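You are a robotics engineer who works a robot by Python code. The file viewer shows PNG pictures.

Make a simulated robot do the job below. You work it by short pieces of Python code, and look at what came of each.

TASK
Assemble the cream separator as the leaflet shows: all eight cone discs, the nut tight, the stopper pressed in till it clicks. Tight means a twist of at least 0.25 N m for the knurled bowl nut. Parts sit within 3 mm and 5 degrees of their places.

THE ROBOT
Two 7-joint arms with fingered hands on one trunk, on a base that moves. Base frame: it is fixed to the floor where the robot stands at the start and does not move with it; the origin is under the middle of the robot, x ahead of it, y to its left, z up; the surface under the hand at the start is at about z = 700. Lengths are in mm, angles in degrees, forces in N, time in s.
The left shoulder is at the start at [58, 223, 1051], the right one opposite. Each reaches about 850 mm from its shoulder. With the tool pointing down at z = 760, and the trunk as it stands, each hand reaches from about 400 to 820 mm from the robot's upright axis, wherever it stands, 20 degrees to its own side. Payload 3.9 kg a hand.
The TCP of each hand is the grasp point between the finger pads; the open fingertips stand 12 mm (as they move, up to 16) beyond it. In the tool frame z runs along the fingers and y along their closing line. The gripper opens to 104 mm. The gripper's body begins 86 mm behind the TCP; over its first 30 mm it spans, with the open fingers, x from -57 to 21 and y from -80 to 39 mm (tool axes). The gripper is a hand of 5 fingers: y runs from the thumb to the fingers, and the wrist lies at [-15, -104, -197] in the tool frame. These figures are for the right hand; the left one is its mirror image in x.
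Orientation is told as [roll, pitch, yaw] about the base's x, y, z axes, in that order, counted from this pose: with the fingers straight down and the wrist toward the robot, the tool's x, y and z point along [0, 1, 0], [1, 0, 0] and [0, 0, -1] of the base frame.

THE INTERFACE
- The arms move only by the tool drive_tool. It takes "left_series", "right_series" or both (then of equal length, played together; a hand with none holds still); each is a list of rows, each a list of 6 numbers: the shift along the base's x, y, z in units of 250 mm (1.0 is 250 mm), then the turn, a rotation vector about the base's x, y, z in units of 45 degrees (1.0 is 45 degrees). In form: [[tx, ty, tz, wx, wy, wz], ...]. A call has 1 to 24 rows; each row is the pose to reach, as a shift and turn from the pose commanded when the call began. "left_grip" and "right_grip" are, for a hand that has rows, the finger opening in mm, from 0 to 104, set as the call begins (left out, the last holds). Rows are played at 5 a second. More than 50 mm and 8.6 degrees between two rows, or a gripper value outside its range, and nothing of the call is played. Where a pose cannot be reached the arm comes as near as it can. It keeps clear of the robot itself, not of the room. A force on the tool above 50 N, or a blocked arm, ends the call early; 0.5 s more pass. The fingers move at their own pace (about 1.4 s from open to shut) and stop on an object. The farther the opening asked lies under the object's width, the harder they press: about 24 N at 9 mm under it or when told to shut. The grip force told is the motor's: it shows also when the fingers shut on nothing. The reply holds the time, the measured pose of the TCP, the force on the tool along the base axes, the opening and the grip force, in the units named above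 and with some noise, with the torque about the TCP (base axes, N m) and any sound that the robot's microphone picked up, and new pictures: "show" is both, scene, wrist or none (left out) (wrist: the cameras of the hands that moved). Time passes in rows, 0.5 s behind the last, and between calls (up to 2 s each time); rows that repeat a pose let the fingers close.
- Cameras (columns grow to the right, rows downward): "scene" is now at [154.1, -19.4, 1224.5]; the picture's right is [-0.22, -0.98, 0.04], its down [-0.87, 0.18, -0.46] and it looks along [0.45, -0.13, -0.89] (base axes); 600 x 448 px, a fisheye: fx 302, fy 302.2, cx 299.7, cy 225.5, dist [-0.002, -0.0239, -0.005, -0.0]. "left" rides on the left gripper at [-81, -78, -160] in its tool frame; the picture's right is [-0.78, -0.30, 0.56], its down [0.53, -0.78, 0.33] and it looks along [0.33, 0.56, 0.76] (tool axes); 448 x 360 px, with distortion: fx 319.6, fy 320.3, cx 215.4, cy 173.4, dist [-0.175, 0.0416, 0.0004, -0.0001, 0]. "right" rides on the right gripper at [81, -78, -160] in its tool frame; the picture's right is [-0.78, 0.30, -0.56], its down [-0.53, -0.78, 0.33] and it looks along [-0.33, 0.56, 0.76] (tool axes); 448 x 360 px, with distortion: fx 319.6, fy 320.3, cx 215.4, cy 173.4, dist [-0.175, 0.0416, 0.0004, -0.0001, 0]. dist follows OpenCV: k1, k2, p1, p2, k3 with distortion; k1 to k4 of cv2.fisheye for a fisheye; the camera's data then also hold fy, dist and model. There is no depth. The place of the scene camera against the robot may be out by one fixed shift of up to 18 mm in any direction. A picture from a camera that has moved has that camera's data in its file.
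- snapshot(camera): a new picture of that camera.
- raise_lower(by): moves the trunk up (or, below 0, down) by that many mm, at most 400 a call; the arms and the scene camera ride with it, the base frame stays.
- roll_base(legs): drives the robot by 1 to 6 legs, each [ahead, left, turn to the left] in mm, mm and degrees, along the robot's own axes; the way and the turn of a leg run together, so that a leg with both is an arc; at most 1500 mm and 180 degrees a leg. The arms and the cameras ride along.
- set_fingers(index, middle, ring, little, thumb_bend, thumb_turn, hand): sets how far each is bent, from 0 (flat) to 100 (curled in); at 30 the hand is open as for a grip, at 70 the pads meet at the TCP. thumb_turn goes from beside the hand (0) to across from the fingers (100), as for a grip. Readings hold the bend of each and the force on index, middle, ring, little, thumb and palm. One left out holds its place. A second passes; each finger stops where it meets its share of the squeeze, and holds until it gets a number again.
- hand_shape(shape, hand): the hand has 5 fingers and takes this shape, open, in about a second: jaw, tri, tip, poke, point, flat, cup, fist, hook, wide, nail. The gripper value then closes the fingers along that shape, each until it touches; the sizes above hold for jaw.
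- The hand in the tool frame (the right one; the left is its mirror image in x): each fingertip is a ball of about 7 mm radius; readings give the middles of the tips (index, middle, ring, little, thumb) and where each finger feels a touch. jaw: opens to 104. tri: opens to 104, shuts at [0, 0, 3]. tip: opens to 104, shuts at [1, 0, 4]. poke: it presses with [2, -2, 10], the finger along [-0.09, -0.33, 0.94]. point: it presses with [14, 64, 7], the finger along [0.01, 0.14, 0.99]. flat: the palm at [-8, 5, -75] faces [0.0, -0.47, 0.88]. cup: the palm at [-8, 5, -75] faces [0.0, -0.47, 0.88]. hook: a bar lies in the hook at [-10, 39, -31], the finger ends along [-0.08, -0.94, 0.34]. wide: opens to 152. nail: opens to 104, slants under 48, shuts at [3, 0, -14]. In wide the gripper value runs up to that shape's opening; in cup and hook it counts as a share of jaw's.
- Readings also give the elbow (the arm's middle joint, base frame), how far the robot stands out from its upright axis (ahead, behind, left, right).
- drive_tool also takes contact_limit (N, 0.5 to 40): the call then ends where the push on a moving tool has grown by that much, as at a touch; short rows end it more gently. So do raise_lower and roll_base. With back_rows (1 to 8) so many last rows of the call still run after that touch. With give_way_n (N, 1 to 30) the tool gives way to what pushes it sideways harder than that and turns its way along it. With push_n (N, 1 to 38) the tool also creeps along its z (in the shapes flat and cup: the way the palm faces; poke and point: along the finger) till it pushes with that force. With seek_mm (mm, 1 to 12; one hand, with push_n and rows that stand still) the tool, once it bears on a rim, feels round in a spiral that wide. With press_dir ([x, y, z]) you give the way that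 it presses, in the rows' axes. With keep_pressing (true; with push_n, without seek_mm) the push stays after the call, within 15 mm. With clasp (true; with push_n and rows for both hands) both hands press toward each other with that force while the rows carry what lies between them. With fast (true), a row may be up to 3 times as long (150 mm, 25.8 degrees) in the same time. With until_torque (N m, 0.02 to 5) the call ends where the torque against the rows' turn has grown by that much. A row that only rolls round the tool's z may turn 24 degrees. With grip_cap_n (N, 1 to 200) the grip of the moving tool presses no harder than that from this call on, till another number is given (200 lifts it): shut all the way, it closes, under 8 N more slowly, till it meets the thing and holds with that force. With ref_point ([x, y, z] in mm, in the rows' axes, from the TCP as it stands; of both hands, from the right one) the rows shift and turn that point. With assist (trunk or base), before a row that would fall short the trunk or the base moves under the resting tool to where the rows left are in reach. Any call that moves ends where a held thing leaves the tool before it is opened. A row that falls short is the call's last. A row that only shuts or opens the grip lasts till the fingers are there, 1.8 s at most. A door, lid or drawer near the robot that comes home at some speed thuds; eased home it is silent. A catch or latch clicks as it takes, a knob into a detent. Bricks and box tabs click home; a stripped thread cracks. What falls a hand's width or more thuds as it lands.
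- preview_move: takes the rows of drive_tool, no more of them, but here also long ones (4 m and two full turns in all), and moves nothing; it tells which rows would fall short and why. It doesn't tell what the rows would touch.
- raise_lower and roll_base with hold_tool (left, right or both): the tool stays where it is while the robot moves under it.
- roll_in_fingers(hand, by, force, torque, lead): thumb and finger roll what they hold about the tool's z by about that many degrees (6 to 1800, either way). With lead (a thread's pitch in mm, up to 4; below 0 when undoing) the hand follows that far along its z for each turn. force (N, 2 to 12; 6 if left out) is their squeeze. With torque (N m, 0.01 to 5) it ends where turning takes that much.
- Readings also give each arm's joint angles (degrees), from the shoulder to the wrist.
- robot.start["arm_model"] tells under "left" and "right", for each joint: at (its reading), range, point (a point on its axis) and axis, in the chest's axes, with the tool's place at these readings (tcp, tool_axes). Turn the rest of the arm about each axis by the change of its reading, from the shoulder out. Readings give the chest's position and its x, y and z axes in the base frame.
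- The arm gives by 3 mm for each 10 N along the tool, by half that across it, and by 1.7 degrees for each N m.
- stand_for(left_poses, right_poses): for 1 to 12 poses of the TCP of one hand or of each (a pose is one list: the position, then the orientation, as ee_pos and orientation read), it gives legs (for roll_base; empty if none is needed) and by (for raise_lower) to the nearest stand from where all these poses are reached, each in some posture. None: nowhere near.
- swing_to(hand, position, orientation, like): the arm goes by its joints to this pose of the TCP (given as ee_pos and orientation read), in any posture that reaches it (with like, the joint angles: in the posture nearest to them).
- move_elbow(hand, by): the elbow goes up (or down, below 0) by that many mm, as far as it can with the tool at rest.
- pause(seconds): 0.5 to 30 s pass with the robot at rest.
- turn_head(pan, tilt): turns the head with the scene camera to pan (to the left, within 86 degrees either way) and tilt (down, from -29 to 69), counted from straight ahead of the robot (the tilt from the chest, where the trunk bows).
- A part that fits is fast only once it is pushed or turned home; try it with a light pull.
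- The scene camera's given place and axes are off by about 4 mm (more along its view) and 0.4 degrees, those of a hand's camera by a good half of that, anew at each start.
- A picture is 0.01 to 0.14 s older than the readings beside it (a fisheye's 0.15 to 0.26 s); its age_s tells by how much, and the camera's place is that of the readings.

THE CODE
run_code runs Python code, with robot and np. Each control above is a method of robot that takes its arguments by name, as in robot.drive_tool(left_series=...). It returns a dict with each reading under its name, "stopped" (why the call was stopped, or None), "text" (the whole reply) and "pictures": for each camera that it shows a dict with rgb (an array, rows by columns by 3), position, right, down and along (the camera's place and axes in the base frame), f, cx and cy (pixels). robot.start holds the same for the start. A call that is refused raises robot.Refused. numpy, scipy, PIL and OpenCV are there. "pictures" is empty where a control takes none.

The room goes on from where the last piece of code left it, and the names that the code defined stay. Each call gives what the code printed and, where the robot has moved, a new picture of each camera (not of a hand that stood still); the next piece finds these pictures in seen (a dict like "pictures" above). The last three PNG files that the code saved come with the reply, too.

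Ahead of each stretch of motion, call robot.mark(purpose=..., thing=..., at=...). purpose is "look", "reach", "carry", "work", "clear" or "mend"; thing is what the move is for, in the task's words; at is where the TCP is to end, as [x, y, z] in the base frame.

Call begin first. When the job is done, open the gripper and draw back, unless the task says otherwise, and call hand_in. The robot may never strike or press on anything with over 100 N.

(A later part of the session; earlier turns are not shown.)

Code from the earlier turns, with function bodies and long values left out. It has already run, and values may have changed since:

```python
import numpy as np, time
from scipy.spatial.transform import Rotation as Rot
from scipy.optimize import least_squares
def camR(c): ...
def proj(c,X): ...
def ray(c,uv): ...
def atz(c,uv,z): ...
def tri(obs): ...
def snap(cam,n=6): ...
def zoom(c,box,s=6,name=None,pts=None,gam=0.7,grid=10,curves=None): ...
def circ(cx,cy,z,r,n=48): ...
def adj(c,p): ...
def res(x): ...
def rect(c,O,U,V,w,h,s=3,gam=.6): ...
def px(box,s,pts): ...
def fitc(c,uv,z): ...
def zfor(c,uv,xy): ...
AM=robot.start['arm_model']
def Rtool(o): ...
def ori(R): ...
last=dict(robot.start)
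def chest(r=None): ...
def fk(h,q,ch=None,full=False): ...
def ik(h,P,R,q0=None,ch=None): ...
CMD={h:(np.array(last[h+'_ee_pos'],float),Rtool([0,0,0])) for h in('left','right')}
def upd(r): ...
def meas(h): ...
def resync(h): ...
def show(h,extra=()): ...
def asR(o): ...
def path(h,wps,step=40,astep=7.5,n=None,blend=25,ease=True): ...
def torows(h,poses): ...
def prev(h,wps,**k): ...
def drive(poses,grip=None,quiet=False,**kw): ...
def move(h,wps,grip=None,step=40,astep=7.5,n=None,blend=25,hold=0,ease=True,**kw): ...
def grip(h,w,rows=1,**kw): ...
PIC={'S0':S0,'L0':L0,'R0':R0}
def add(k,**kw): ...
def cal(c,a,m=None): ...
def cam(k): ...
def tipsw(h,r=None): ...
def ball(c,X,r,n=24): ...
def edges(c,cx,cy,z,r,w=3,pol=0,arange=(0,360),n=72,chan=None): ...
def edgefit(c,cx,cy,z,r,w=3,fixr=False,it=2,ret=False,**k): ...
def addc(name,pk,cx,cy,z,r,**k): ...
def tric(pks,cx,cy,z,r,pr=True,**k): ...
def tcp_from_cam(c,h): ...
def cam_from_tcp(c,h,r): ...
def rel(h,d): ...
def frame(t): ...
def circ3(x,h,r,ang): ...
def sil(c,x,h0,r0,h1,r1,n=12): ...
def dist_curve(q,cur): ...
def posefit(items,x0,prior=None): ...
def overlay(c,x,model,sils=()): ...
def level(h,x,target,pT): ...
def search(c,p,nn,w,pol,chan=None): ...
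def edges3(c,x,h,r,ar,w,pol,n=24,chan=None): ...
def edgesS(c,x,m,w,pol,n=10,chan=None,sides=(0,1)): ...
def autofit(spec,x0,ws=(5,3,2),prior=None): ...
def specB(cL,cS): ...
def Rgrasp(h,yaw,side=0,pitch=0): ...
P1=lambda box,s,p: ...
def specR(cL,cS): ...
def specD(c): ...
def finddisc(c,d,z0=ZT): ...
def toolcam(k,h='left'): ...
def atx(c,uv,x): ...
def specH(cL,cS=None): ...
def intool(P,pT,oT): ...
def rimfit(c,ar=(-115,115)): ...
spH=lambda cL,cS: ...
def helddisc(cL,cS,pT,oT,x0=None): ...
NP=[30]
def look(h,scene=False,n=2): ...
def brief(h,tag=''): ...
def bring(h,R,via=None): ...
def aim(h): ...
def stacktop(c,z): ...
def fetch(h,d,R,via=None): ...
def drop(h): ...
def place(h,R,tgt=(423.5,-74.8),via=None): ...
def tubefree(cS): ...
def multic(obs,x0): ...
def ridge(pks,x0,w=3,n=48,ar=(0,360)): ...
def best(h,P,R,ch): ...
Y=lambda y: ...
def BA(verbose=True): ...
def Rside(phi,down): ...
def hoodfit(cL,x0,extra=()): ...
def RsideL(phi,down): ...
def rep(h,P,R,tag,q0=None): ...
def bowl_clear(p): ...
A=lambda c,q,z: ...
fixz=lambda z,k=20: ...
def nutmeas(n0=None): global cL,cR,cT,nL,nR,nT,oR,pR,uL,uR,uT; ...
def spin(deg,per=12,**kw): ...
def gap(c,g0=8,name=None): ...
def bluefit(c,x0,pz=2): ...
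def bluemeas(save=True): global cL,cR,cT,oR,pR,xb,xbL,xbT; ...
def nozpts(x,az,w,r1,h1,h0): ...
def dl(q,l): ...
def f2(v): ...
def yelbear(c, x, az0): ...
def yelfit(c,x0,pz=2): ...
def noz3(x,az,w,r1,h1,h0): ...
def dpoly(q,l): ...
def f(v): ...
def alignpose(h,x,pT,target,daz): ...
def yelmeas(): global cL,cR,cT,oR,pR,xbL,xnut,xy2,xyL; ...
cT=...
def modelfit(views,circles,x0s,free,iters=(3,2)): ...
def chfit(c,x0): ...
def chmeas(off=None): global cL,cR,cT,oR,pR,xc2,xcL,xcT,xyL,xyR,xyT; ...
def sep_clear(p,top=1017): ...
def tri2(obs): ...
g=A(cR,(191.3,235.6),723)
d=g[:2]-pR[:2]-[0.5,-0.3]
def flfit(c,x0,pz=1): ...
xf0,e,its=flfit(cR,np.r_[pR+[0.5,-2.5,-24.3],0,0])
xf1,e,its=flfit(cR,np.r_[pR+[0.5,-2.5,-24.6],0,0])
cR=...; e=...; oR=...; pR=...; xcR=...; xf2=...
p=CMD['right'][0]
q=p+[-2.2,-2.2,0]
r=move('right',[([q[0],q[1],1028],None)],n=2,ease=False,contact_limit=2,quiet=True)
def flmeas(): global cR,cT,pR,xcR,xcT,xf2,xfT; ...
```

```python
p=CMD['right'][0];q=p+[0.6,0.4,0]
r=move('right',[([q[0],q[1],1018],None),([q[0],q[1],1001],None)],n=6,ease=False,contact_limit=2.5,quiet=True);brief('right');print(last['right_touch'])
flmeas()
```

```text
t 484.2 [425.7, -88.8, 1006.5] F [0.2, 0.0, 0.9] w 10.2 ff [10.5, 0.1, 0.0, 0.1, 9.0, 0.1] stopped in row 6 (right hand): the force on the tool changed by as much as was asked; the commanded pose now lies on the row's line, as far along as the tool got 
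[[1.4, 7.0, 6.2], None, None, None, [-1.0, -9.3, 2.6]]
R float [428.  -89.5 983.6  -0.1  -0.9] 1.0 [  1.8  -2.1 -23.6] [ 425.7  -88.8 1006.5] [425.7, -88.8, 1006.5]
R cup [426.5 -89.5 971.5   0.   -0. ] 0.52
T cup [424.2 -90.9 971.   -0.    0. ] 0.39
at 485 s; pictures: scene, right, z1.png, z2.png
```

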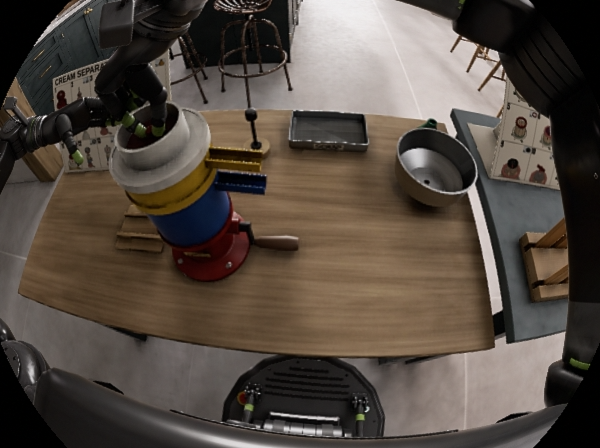

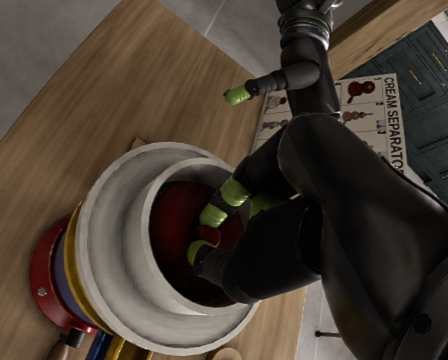

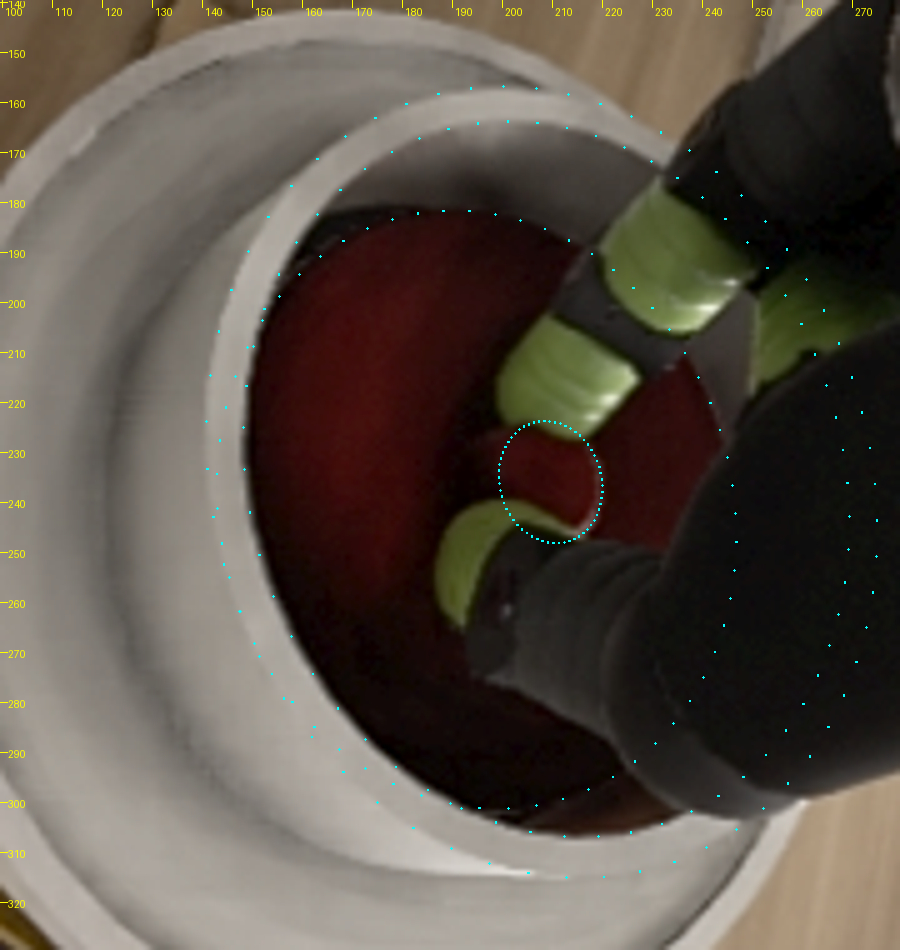

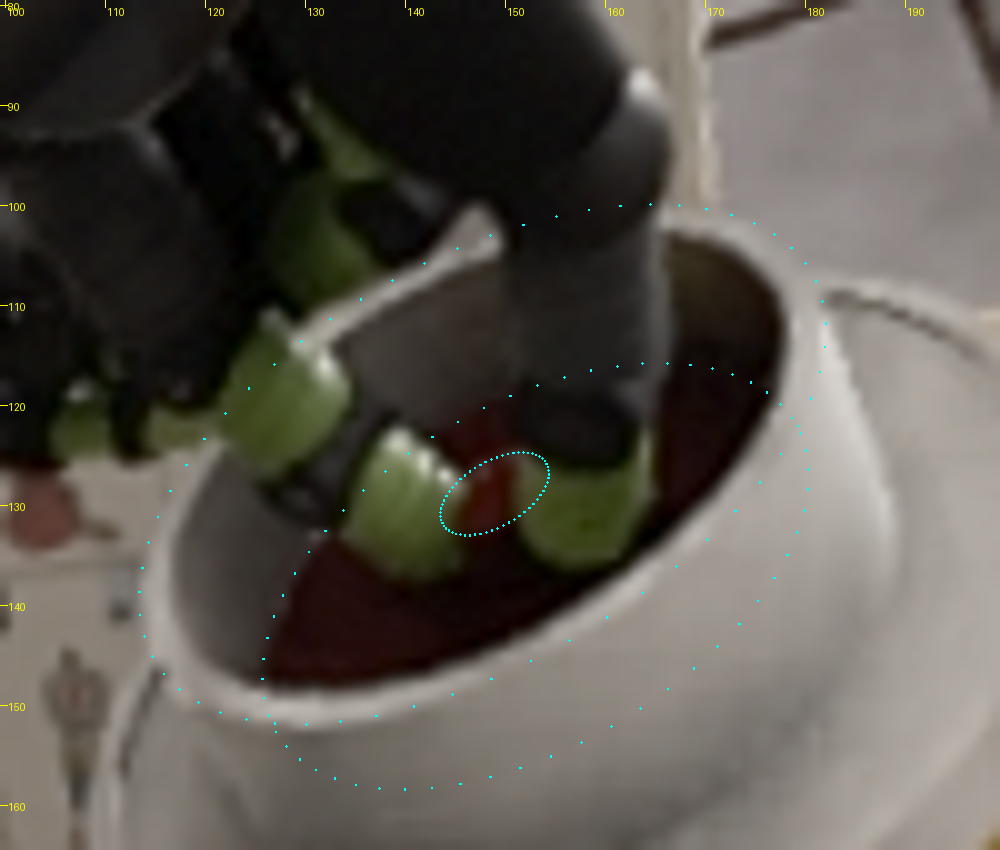

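```python
cp,cRm=chest(); print(cp,cRm,last['trunk travel left (down, up)'])
def armclear(h,q,ch,top=1017):
    P,R,pts=fk(h,q,ch,True);segs=[(pts[1],pts[3],62),(pts[3],pts[5],52),(pts[5],P+R@np.array([0,-20,-90]),50)]
    return [round(min(sep_clear(a+(b-a)*t,top) for t in np.linspace(0,1,25))-rr) for a,b,rr in segs],pts
def fam(h,P,R,ch,seeds=None):
    out=[];rg=np.array(AM[h]['range'])
    for j3 in(-130,-110,-90,-70,-50,-30):
        def f(q):
            p,r=fk(h,q,ch);return np.r_[p-P,np.degrees(Rot.from_matrix(r@R.T).as_rotvec())*3,(q[2]-j3)*.3]
        s=least_squares(f,np.clip([90,20,j3,70,110,-70,-40],rg[:,0]+1,rg[:,1]-1),bounds=(rg[:,0],rg[:,1]),max_nfev=80)
        q=s.x;e=np.linalg.norm(s.fun[:6])
        if e<1.5:
            cl,pts=armclear(h,q,ch);out.append((q,cl,pts[3],round(np.min(np.minimum(q-rg[:,0],rg[:,1]-q)))))
    return out
for dz,dy in((0,0),(100,0),(150,0),(100,-100),(0,-200),(100,-200)):
    ch=(cp+[0,dy,dz],cRm);print('dz',dz,'dy',dy)
    for al in(90,120):
        P=np.array([621+89*np.cos(np.radians(al)),-540+89*np.sin(np.radians(al)),782])
        for q,cl,el,m in fam('left',P,Y(al-180),ch): print('   al',al,q.round(),cl,el.round(),m)
```

```text
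[  54.6 -313.4 1053.9] [[ 1.  -0.   0.2]
 [ 0.   1.   0. ]
 [-0.2 -0.   1. ]] [-173.0, 219.0]
dz 0 dy 0
   al 90 [ 106.  -11. -130.   40.  163.  -50.  -67.] [-2, 9, 175] [ 410. -166. 1069.] 1
   al 90 [ 100.   -7. -110.   40.  137.  -54.  -58.] [-35, -25, 175] [ 414. -150. 1040.] 16
   al 90 [ 93.  -6. -90.  40. 114. -60. -53.] [-54, -44, 175] [ 412. -144. 1007.] 17
   al 90 [ 85.  -7. -70.  40.  92. -68. -51.] [-62, -52, 175] [ 406. -150.  974.] 16
   al 90 [ 79. -11. -50.  40.  72. -75. -52.] [-50, -52, 175] [ 394. -167.  947.] 12
   al 90 [ 74. -17. -30.  40.  51. -82. -56.] [-27, -52, 175] [ 380. -192.  929.] 6
   al 120 [ 117.   -6. -130.   74.  117.  -21.    8.] [43, 42, 116] [ 405. -137. 1130.] 17
   al 120 [ 104.    1. -110.   74.   90.  -36.   16.] [-15, -16, 116] [ 419. -100. 1067.] 24
   al 120 [ 91.   4. -90.  74.  74. -51.  13.] [-62, -52, 116] [416. -88. 997.] 27
   al 120 [ 78.   1. -70.  74.  59. -64.   6.] [-62, -52, 116] [ 398. -101.  930.] 24
   al 120 [ 65.  -6. -50.  74.  43. -76.  -4.] [-56, -52, 116] [ 366. -138.  874.] 17
   al 120 [ 55. -18. -30.  74.  24. -86. -18.] [16, -19, 116] [ 324. -199.  843.] 5
dz 100 dy 0
   al 90 [  90.  -16. -130.   23.  161.  -51.  -75.] [29, 38, 175] [ 396. -194. 1084.] 3
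   al 90 [  87.  -14. -110.   23.  137.  -53.  -70.] [13, 23, 175] [ 395. -186. 1070.] 9
   al 90 [ 83. -13. -90.  23. 114. -57. -67.] [2, 12, 175] [ 392. -184. 1054.] 10
   al 90 [ 78. -14. -70.  23.  93. -61. -66.] [0, 10, 175] [ 386. -187. 1039.] 9
   al 90 [ 75. -16. -50.  23.  72. -66. -66.] [-1, 1, 175] [ 378. -194. 1028.] 7
   al 90 [ 72. -19. -30.  23.  52. -70. -68.] [5, -2, 175] [ 371. -206. 1020.] 4
   al 120 [ 102.   -7. -130.   66.  101.  -18.   14.] [68, 54, 116] [ 415. -144. 1146.] 16
   al 120 [  91.   -1. -110.   66.   81.  -32.   14.] [11, 5, 116] [ 414. -112. 1090.] 22
   al 120 [ 79.   1. -90.  66.  66. -45.   8.] [-48, -45, 116] [ 398. -101. 1031.] 24
   al 120 [ 67.  -1. -70.  66.  52. -56.  -1.] [-62, -52, 116] [ 370. -112.  976.] 22
   al 120 [ 56.  -7. -50.  66.  38. -66. -12.] [-26, -47, 116] [ 334. -145.  933.] 16
   al 120 [ 47. -17. -30.  66.  21. -73. -25.] [36, -9, 116] [ 295. -196.  912.] 6
dz 150 dy 0
   al 120 [  94.   -8. -130.   59.   99.  -17.   10.] [74, 57, 116] [ 410. -151. 1152.] 15
   al 120 [  84.   -3. -110.   59.   79.  -29.   10.] [25, 19, 116] [ 404. -123. 1104.] 20
   al 120 [ 74.  -1. -90.  59.  65. -40.   4.] [-26, -23, 116] [ 385. -114. 1053.] 22
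   al 120 [ 63.  -3. -70.  59.  51. -50.  -5.] [-39, -32, 116] [ 356. -123. 1007.] 20
   al 120 [ 53.  -8. -50.  59.  37. -59. -16.] [-12, -34, 116] [ 322. -152.  972.] 15
   al 120 [ 46. -17. -30.  59.  21. -65. -28.] [42, -7, 116] [ 287. -196.  956.] 6
dz 100 dy -100
   al 90 [  98.    2. -130.   48.  161.  -43.  -79.] [57, 64, 175] [ 418. -192. 1123.] 3
   al 90 [  91.    6. -110.   48.  134.  -48.  -68.] [17, 27, 175] [ 414. -172. 1088.] 29
   al 90 [ 83.   8. -90.  48. 111. -55. -62.] [-16, -6, 175] [ 404. -165. 1050.] 31
   al 90 [ 75.   6. -70.  48.  92. -64. -60.] [-28, -18, 175] [ 390. -172. 1014.] 29
   al 90 [ 67.   2. -50.  48.  73. -73. -61.] [-19, -32, 175] [ 375. -193.  982.] 25
   al 90 [ 62.  -4. -30.  48.  54. -81. -66.] [-6, -32, 175] [ 359. -225.  961.] 19
   al 120 [ 104.    9. -130.   80.   92.  -16.   15.] [81, 60, 116] [ 417. -153. 1159.] 17
   al 120 [  92.   16. -110.   80.   78.  -31.   12.] [18, 13, 116] [ 408. -118. 1097.] 37
   al 120 [ 79.  18. -90.  80.  68. -44.   5.] [-45, -40, 116] [ 388. -107. 1034.] 41
   al 120 [ 66.  16. -70.  80.  58. -56.  -3.] [-62, -52, 116] [ 361. -119.  974.] 39
   al 120 [ 54.   9. -50.  80.  46. -68. -13.] [-16, -42, 116] [ 327. -154.  922.] 32
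   al 120 [ 44.  -3. -30.  80.  32. -78. -26.] [52, 2, 116] [ 290. -216.  887.] 20
dz 0 dy -200
   al 90 [ 112.   18. -130.   65.  159.  -48.  -78.] [45, 54, 175] [ 402. -199. 1102.] 5
   al 90 [ 103.   24. -110.   65.  135.  -54.  -66.] [-4, 6, 175] [ 398. -175. 1057.] 29
   al 90 [ 93.  25. -90.  65. 116. -63. -59.] [-35, -25, 175] [ 393. -168. 1009.] 48
   al 90 [ 82.  24. -70.  65. 100. -72. -55.] [-39, -51, 175] [ 387. -175.  961.] 43
   al 90 [ 73.  18. -50.  65.  84. -83. -55.] [-25, -52, 175] [ 378. -200.  916.] 32
   al 90 [ 66.  10. -30.  65.  66. -95. -58.] [-13, -22, 175] [ 370. -242.  880.] 20
   al 120 [ 119.   27. -130.   94.  111.  -22.   -7.] [57, 46, 116] [ 379. -156. 1131.] 17
   al 120 [ 105.   33. -110.   94.   94.  -36.   -0.] [-10, -6, 116] [ 374. -125. 1067.] 37
   al 120 [ 91.  35. -90.  94.  83. -49.  -1.] [-44, -36, 116] [ 366. -116. 1004.] 50
   al 120 [ 77.  33. -70.  94.  74. -61.  -4.] [-54, -52, 116] [ 355. -126.  942.] 50
   al 120 [ 64.  27. -50.  94.  64. -75. -10.] [-25, -45, 116] [ 341. -157.  880.] 40
   al 120 [ 53.  14. -30.  94.  50. -89. -19.] [32, -5, 116] [ 322. -219.  825.] 26
dz 100 dy -200
   al 90 [ 100.   15. -130.   57.  160.  -45.  -86.] [80, 78, 175] [ 411. -216. 1134.] 4
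   al 90 [  92.   20. -110.   57.  135.  -50.  -74.] [37, 46, 175] [ 401. -195. 1096.] 29
   al 90 [ 83.  21. -90.  57. 115. -57. -68.] [7, 17, 175] [ 389. -188. 1055.] 44
   al 90 [ 74.  20. -70.  57.  97. -66. -65.] [-8, -8, 175] [ 376. -195. 1014.] 43
   al 90 [ 65.  15. -50.  57.  80. -76. -65.] [-7, -32, 175] [ 362. -217.  977.] 38
   al 90 [ 59.   8. -30.  57.  62. -86. -69.] [8, -7, 175] [ 349. -253.  948.] 29
   al 120 [ 105.   24. -130.   88.  100.  -16.   -3.] [86, 61, 116] [ 396. -168. 1161.] 17
   al 120 [  92.   31. -110.   88.   85.  -29.   -2.] [26, 25, 116] [ 379. -138. 1103.] 37
   al 120 [ 79.  33. -90.  88.  76. -42.  -5.] [-20, -13, 116] [ 359. -129. 1045.] 56
   al 120 [ 66.  31. -70.  88.  67. -53. -10.] [-31, -28, 116] [ 336. -139.  989.] 54
   al 120 [ 53.  24. -50.  88.  58. -66. -18.] [7, -28, 116] [ 310. -169.  935.] 47
   al 120 [ 43.  13. -30.  88.  45. -78. -28.] [64, 10, 116] [ 283. -227.  889.] 36
at 485 s; pictures: none, as the robot has not moved
```

```python
def Rrim(psi,th):
    u=np.array([np.cos(np.radians(psi)),np.sin(np.radians(psi)),0]);c_,s_=np.cos(np.radians(th)),np.sin(np.radians(th))
    z=np.array([0,0,-c_])+s_*u;y=c_*u+np.array([0,0,s_]);return np.c_[np.cross(y,z),y,z],u
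for psi in(0,20,40,55):
    R_,u=Rrim(psi,27);rep('right',np.r_[np.array([621,-540])-89*u[:2],777],R_,f'pick {psi}',last['right_joint angles'])
for psi in(70,90,110):
    R_,u=Rrim(psi,27)
    for z in(1085,1115): rep('right',np.r_[np.array([426,-90])-89*u[:2],z],R_,f'place {psi} {z}',last['right_joint angles'])
# finger slant from the hand camera (tool frame)
Rt=Rtool(oR) if False else CMD['right'][1]
def tooly(q,xpl):
    o=Rt.T@(cR['position']-pR);d=Rt.T@(A(cR,q,pR[2])-cR['position']);t=(xpl-o[0])/d[0];return o+t*d
for nm,q,xp in(('idx tip',(211,217),1),('idx DIP',(221.5,201.5),1),('idx mid',(233,191),1),('idx PIP',(246,170),1),('th tip',(200,253),0),('th IP',(200.5,261),10)): print(nm,tooly(q,xp))
zoom(cam('T64'),(500,190,600,320),7,'z1.png',gam=0.7);zoom(cam('L132'),(370,140,448,230),9,'z2.png',gam=0.7)
```

```text
pick 0 err 0.0 margin 12 [ 53.8  64.  -70.8 131.9  -2.8 -66.3  83.1] elbow [ 210. -822.  939.] wrist [ 349. -555.  905.]
pick 20 err 0.0 margin 20 [ 57.3  77.3 -73.2 124.    4.9 -28.6  73.8] elbow [ 165. -851.  993.] wrist [ 371. -647.  905.]
pick 40 err 0.0 margin 37 [ 56.   77.9 -66.8 107.2 118.9 -13.6 -46.9] elbow [ 162. -852.  995.] wrist [ 423. -726.  905.]
pick 55 err 0.0 margin 32 [ 47.2  68.8 -47.6  90.3 132.3 -41.1 -70.9] elbow [ 185. -836.  952.] wrist [ 478. -771.  905.]
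place 70 1085 err 0.0 margin 25 [112.1  21.1 -68.7 118.9  75.  -53.1  41.6] elbow [ 397. -635. 1123.] wrist [ 347. -350. 1213.]
place 70 1115 err 0.0 margin 28 [115.4  20.5 -66.6 115.6  80.1 -54.5  39.3] elbow [ 393. -632. 1141.] wrist [ 347. -350. 1243.]
place 90 1085 err 0.0 margin 41 [106.5  21.4 -67.2 103.3 107.6 -48.8  -5. ] elbow [ 402. -637. 1093.] wrist [ 441. -362. 1213.]
place 90 1115 err 0.0 margin 43 [108.2  19.6 -63.7 100.2 108.8 -52.7  -4.5] elbow [ 403. -628. 1104.] wrist [ 441. -362. 1243.]
place 110 1085 err 0.0 margin 34 [102.1  11.3 -62.   79.8 127.3 -67.2 -39.2] elbow [ 417. -581. 1071.] wrist [ 533. -340. 1213.]
place 110 1115 err 0.0 margin 31 [102.8   8.4 -56.2  76.5 124.1 -72.  -36.1] elbow [ 419. -566. 1077.] wrist [ 533. -340. 1243.]
idx tip [1.  9.9 1.3]
idx DIP [ 1.  19.4 -5.3]
idx mid [  1.   23.9 -15.3]
idx PIP [  1.   37.2 -22.8]
th tip [  0.  -14.6   1. ]
th IP [ 10.  -27.7 -22.9]
at 485 s; pictures: z1.png, z2.png
```

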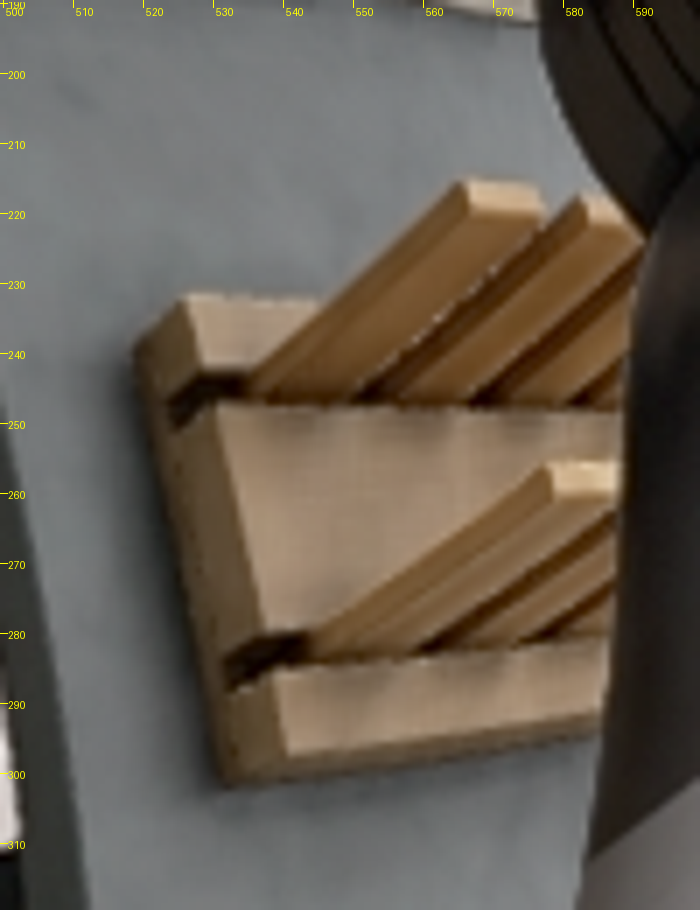

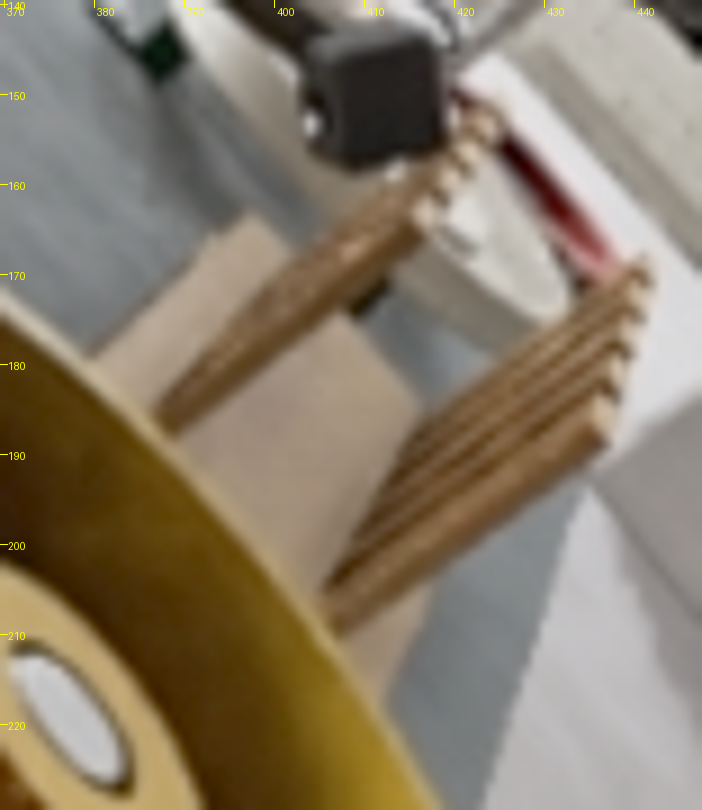

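```python
for a,b in(((566,218),(416.5,163)),((578,258),(436,186))):
    print(tri2([(cam('T64'),a),(cam('L132'),b)]))
R_,u=Rrim(22,30);print(ori(R_))
zoom(cam('L111'),(250,110,448,260),5,'z1.png',gam=0.7)
```

```text
(array([ 434.5, -750.4,  899. ]), array([ 0.4, -0.9, -0.2,  1.5]))
(array([ 355.6, -754.4,  898.5]), array([ 0.3, -0.7, -0.1,  1.2]))
[ -0. -30.  22.]
at 485 s; pictures: z1.png
```

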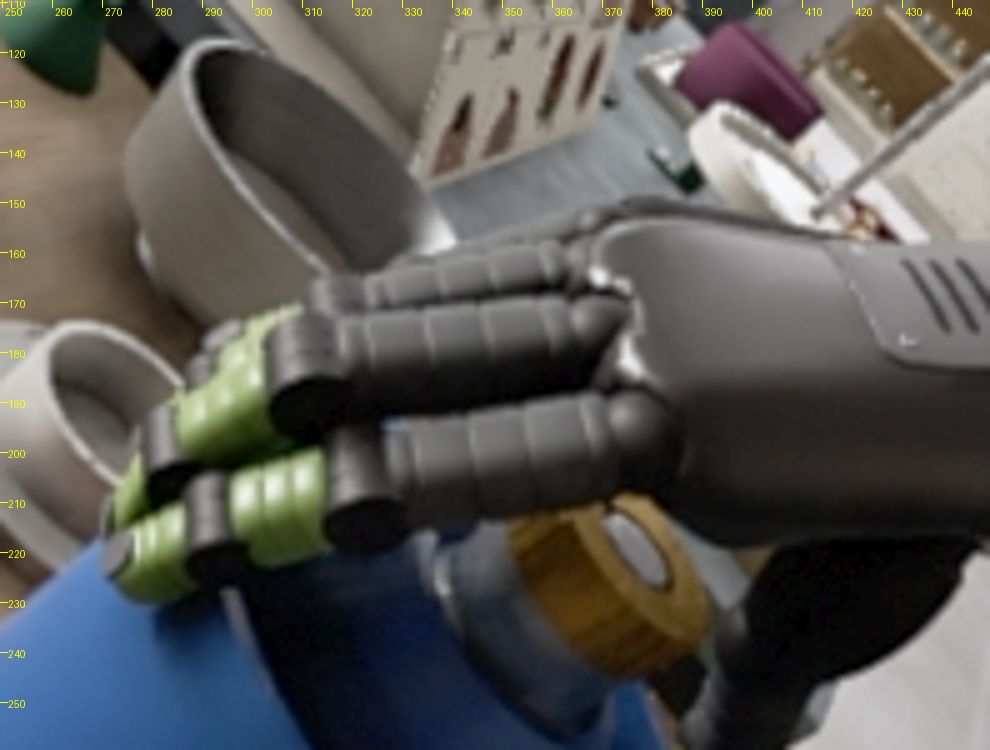

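```python
robot.mark(purpose='clear',thing='red float',at=[426,-89,1055])
pr=CMD['right'][0]
psr=[CMD['right']]*2+path('right',[(pr+[0,0,48],None)],n=3)
r=drive({'right':psr},{'right':27},quiet=True);brief('right')
cR,_,pR,oR=look('right');k='T%d'%NP[0];PIC[k]=snap('scene',3);cT=cam(k)
xcR,e,its=autofit([(cR,('c',45.2,46.3),(-120,70),0),(cR,('c',44.5,42),(-120,70),0),(cR,('c',13.5,70.8),(-100,80),0)],np.r_[425.6,-89.8,971,0,0],ws=(4,2),prior=fixz(971,.5));print('R cup',xcR,round(e,2))
zoom(cR,(100,160,260,330),6,'z1.png',gam=0.55,curves=overlay(cR,xcR+[0,0,11.5,0,0],[(12,38),(24,7.4)]))
xcT,e,its=autofit([(cT,('c',0,70.8),(-85,85),0),(cT,('c',45.2,46.3),(-100,100),0)],np.r_[425,-90,971,0,0],ws=(4,2),prior=fixz(971));print('T cup',xcT,round(e,2))
zoom(cT,(100,80,200,165),10,'z2.png',gam=0.55,curves=overlay(cT,xcT+[0,0,11.5,0,0],[(12,38),(24,7.4)]))
RT,uT_=Rrim(5,28);PT=np.r_[np.array([621,-540])-89*uT_[:2],777]
wr=[([450,-200,1062],Y(78)),([510,-440,980],Rrim(28,16)[0]),(PT+[0,0,75],RT)]
pv=prev('right',wr,step=36,blend=40)
```

```text
t 487.3 [423.7, -88.4, 1053.9] F [-1.1, 0.7, 0.1] w 27.3 ff [0.0, 0.0, 0.1, 0.0, 0.1, 0.0]  
R cup [425.5 -89.7 971.8   0.    0. ] 0.61
T cup [424.2 -90.5 971.   -0.    0. ] 0.36
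every row is in reach
right fingertips at the last pose, as now bent (base frame): [[551.0, -546.0, 859.0], [506.0, -559.0, 892.0], [501.0, -576.0, 899.0], [497.0, -588.0, 903.0], [514.0, -550.0, 840.0]]
at 490 s; pictures: scene, right, z1.png, z2.png
```

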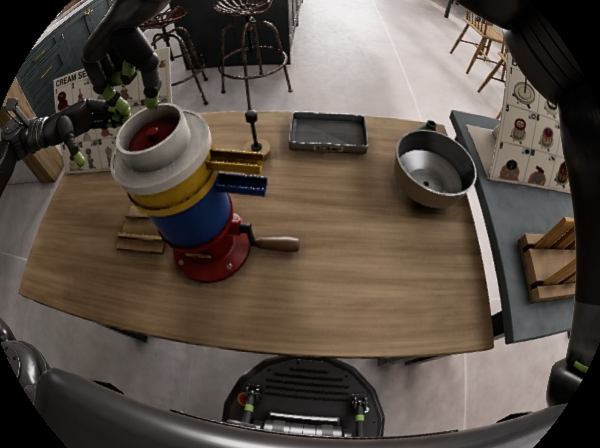

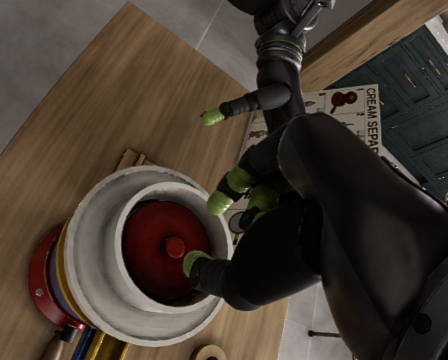

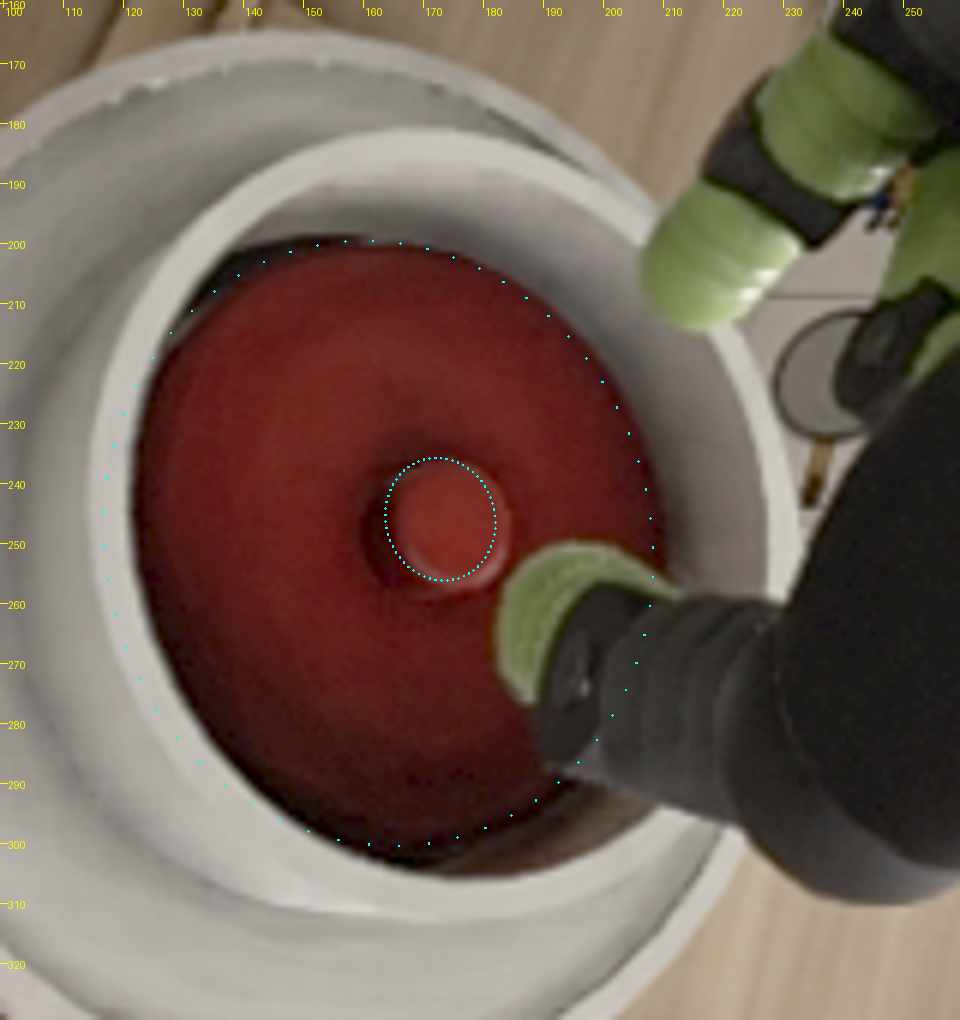

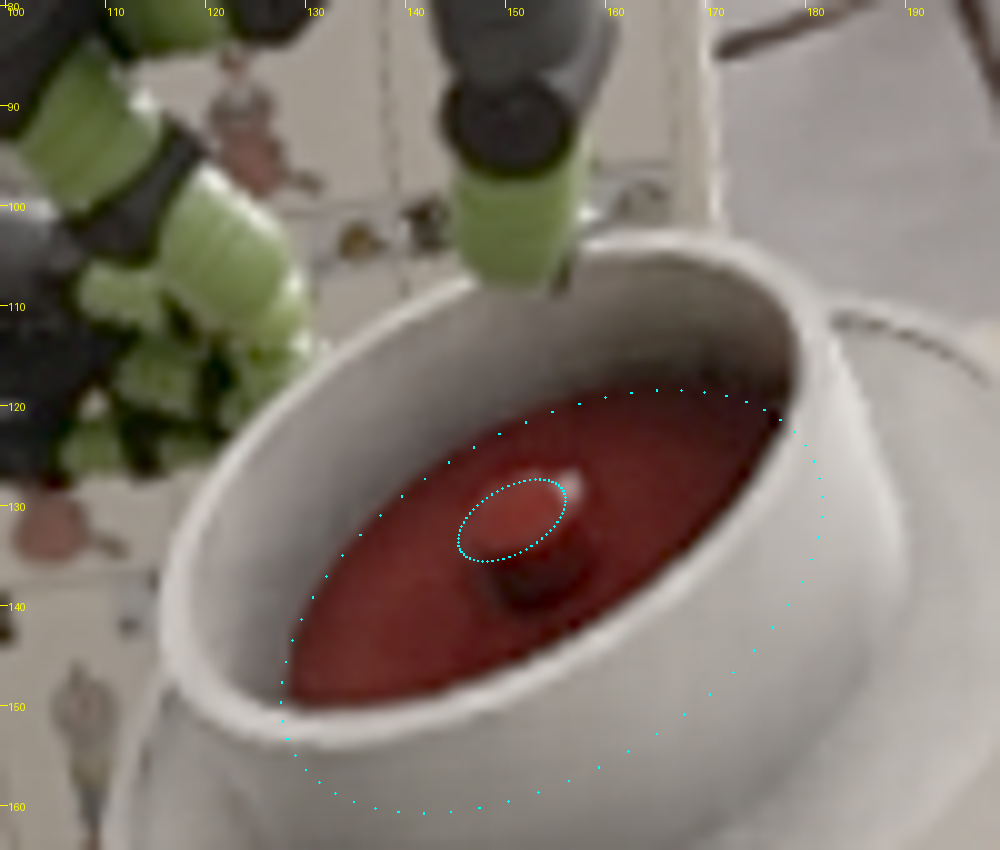

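```python
robot.mark(purpose='reach',thing='tank',at=[float(v) for v in PT])
r=move('right',wr,step=36,blend=40,quiet=True);brief('right');print(last['right_joint angles'],last['right_elbow'])
upd(robot.hand_shape(shape='jaw',hand='right'));print(last['right_fingertips'])
cR,_,pR,oR=look('right');k='T%d'%NP[0];PIC[k]=snap('scene',3);cT=cam(k);print(pR,oR)
MT=[(100,91),(100,87),(45,87),(13,42),(13,5)]
zoom(cR,(0,100,300,360),4,'z1.png',gam=0.7,curves=overlay(cR,np.r_[621,-540,699,0,0],MT))
_,_,pts=fk('right',last['right_joint angles'],None,True);print([p.round() for p in pts[3:]])
```

```text
t 494.2 [529.8, -550.1, 853.1] F [-0.1, -0.4, 0.2] w 27.3 ff [0.0, 0.0, 0.1, 0.0, 0.0, 0.0]  
[110.7, 71.1, -118.1, 137.8, 9.4, -59.3, 92.5] [217.1, -842.7, 1060.2]
[[5.4, 56.9, 2.7], [-11.2, 51.2, 3.8], [-26.5, 49.5, 1.8], [-43.7, 48.6, -15.1], [-0.5, -58.7, 1.3]]
[ 532.6 -548.2  853.1] [ -0.2 -28.3   5.2]
[array([ 215., -842., 1060.]), array([ 268., -764., 1032.]), array([ 345., -580.,  980.]), array([ 395., -576.,  957.])]
at 496 s; pictures: scene, right, z1.png
```

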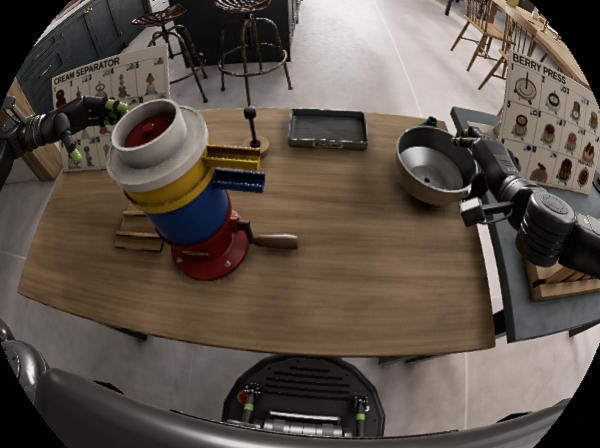

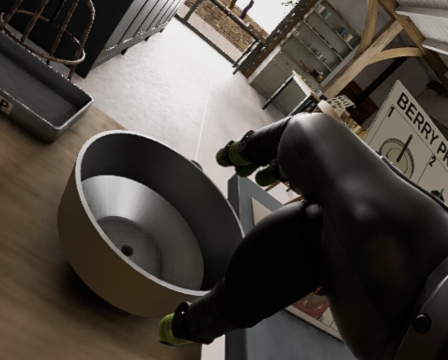

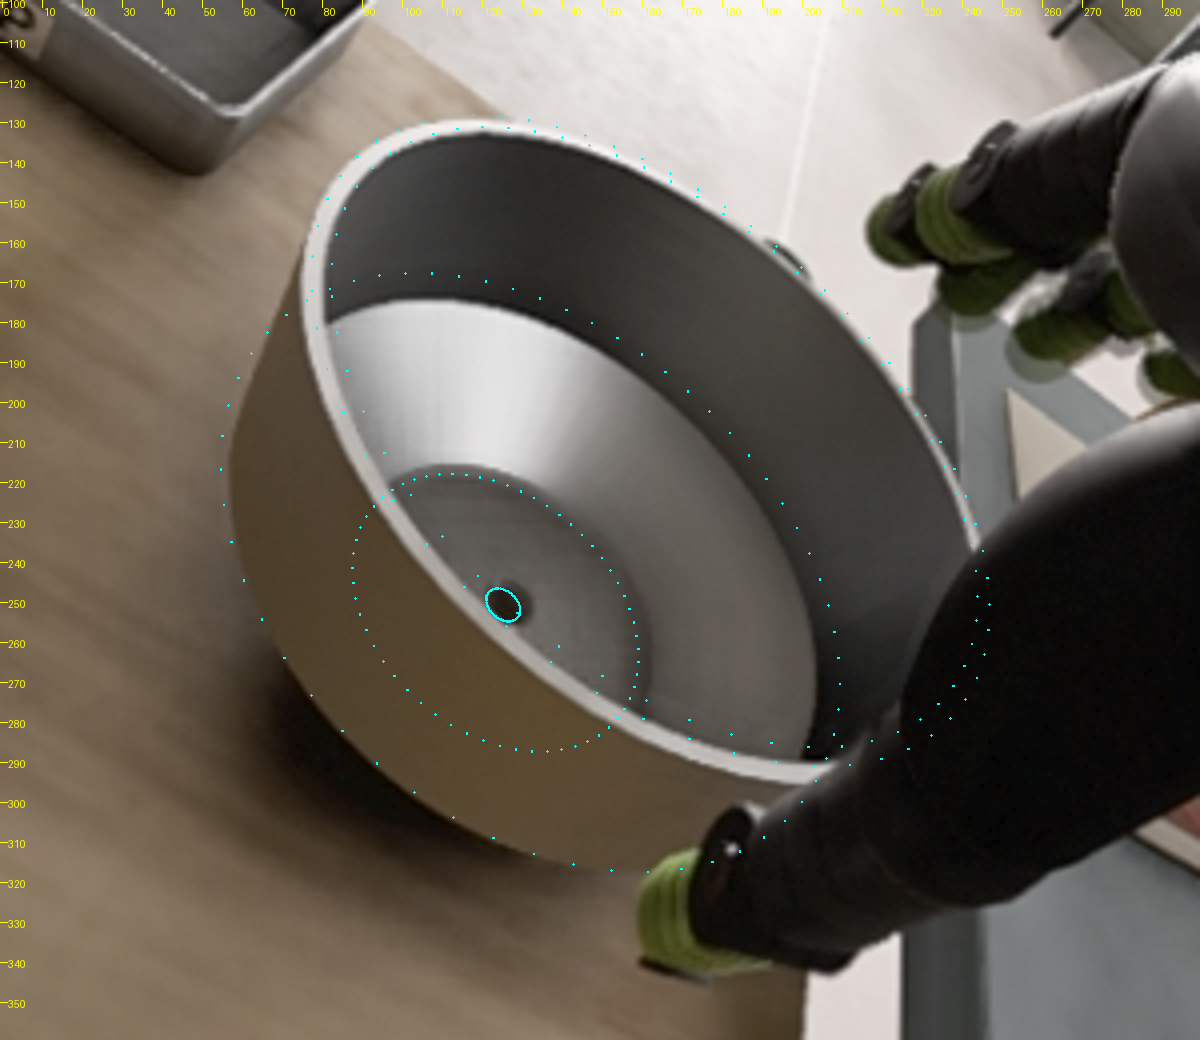

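```python
cT9=cam('T64') if False else cam([k for k in PIC if k[0]=='T' and k[1:].isdigit()][-2])
circles=[[98.5,92.5,{0:((-150,20),0),1:((-180,180),0)}],[98.5,88.5,{0:((-230,20),0),1:((-180,180),0)}],[42,80,{0:((120,250),0),1:((120,240),0)}],[14.5,43,{0:((120,250),0),1:((140,220),0)}],[14.5,7,{0:((80,280),0)}],[42,84,{0:((-80,15),0),1:((-60,60),0)}]]
xs,MT=modelfit([cR,cT9],circles,[[620,-539.5,699,0,0],[620.5,-540,699,0,0]],[(0,0),(0,1),(1,0),(1,1),(2,0),(2,1),(3,0),(3,1),(4,1),(5,0),(5,1)],iters=(5,3,2))
xt=xs[0];print(xt[:3]-pR)
zoom(cR,(40,110,270,340),5,'z1.png',gam=0.7,curves=overlay(cR,xt,MT))
zoom(cT9,(385,110,490,215),9,'z2.png',gam=0.7,curves=overlay(cT9,xs[1],MT))
zoom(cam('L111'),(265,110,355,195),10,'z3.png',gam=0.6,curves=overlay(cam('L111'),xt,MT[:1]+MT[5:]+[(0,51),(12,51)]))
```

```text
[array([ 621.3, -541.5,  700.6]), array([ 621.4, -541.1,  698.8])] [[93.6 91.3]
 [93.8 91.5]
 [37.7 83.2]
 [13.5 44.8]
 [14.5  5.5]
 [39.6 85.3]] 0.5386139616969242
[  88.7    6.7 -152.5]
at 496 s; pictures: z1.png, z2.png, z3.png
```

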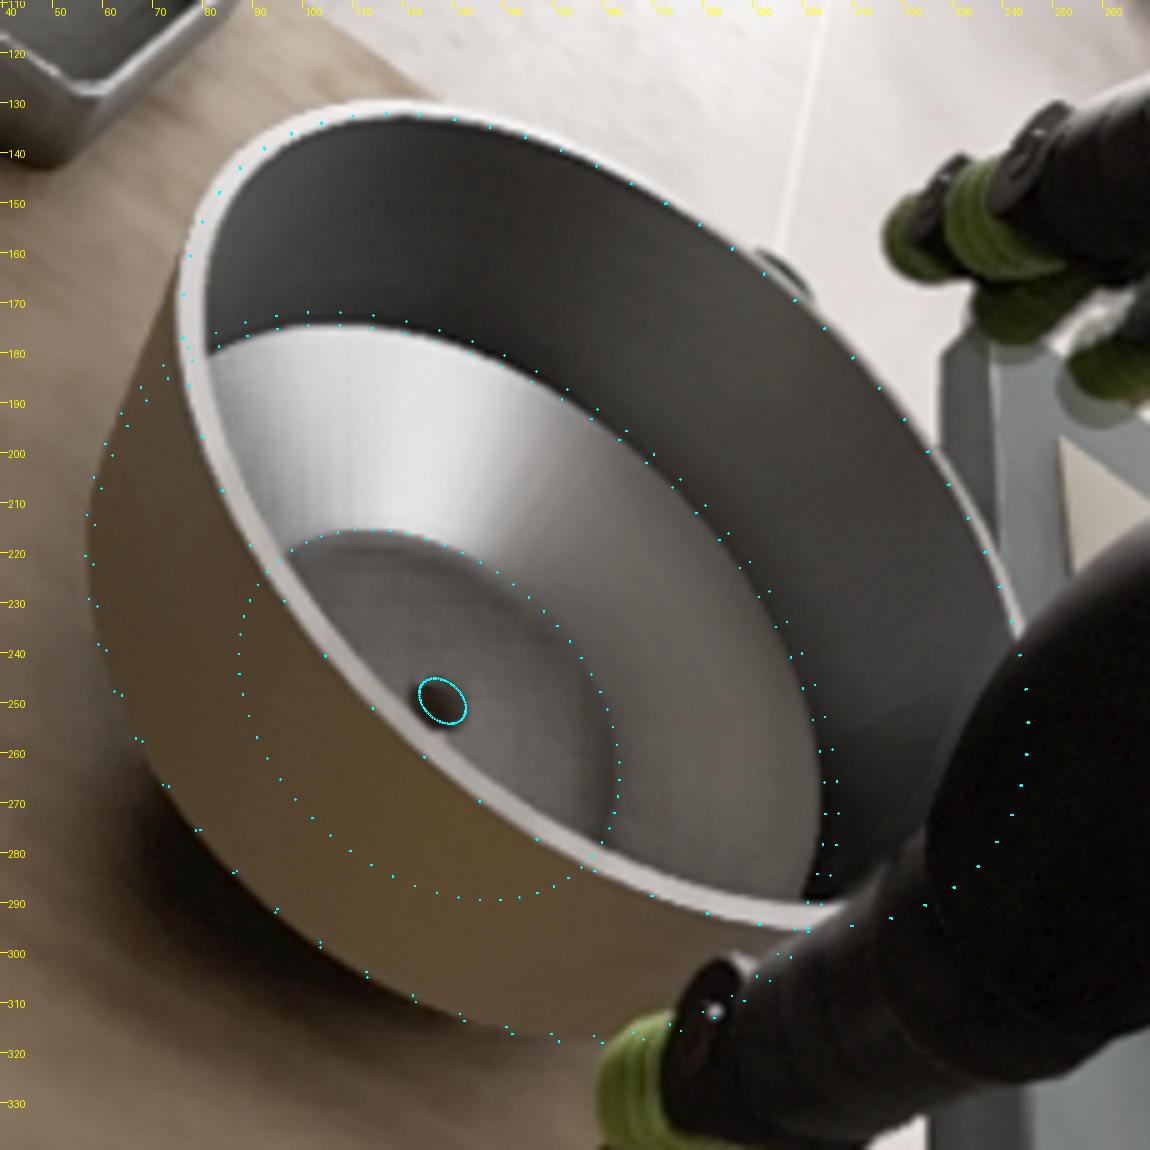

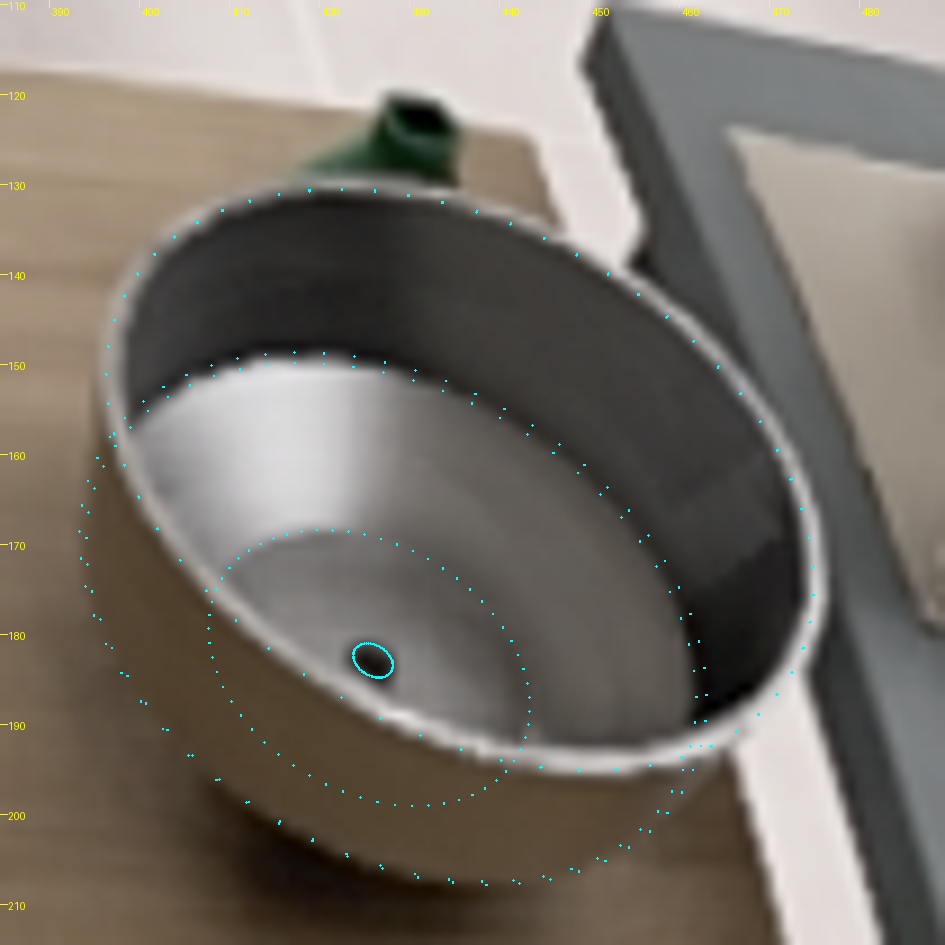

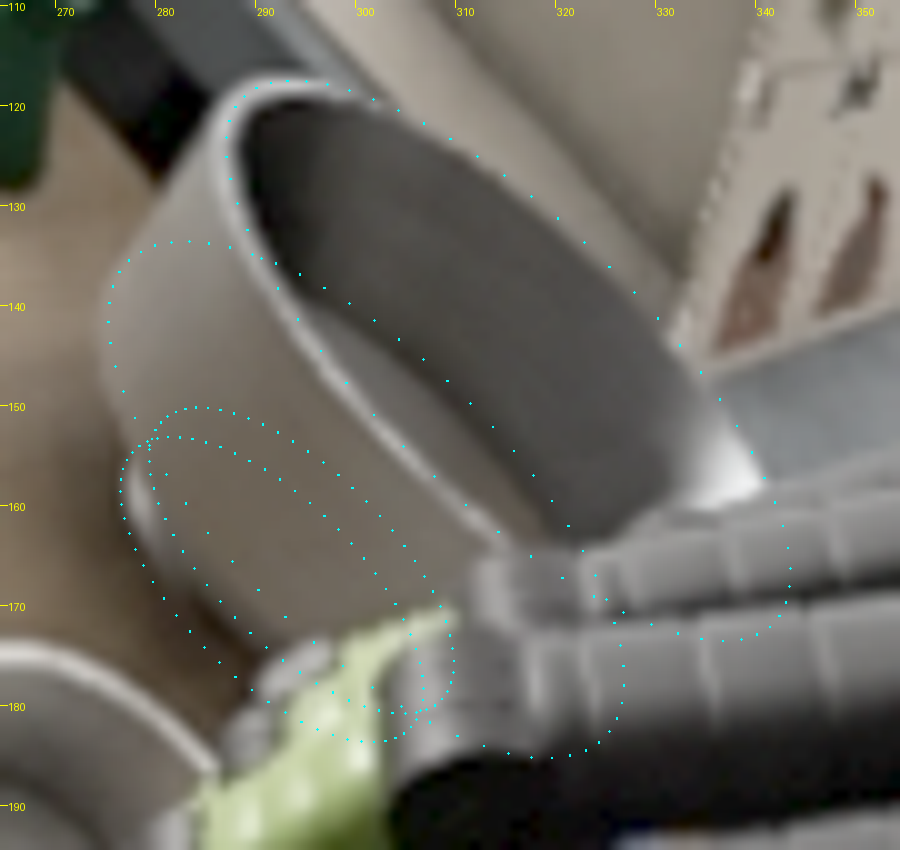

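```python
circles=[[96,93,{0:((-130,15),-1),1:((-130,60),-1)}],[96,89,{0:((-230,15),1),1:((-180,180),1)}],[38,83,{0:((120,250),-1),1:((120,240),-1)}],[14,44.8,{0:((120,250),1),1:((140,220),1)}],[13,6.5,{0:((60,300),1)}],[39,85.5,{0:((-80,15),0),1:((-60,60),0)}]]
xs,MT=modelfit([cR,cT9],circles,[[621.3,-541,699.5,0,0],[621.4,-541,699,0,0]],[(0,0),(0,1),(1,0),(1,1),(2,0),(2,1),(3,0),(3,1),(4,0),(4,1),(5,0),(5,1)],iters=(3,2,2))
xt=xs[0];print(xt[:3]-pR)
zoom(cR,(40,110,270,340),5,'z1.png',gam=0.7,curves=overlay(cR,xt,MT))
```

```text
[array([ 621.2, -541.3,  699.6]), array([ 620.6, -540.5,  698.9])] [[96.9 93.2]
 [96.7 88.8]
 [39.1 82.6]
 [14.8 44.5]
 [14.4  6.3]
 [40.4 85.1]] 0.3901167075234851
[  88.7    6.8 -153.5]
at 496 s; pictures: z1.png
```

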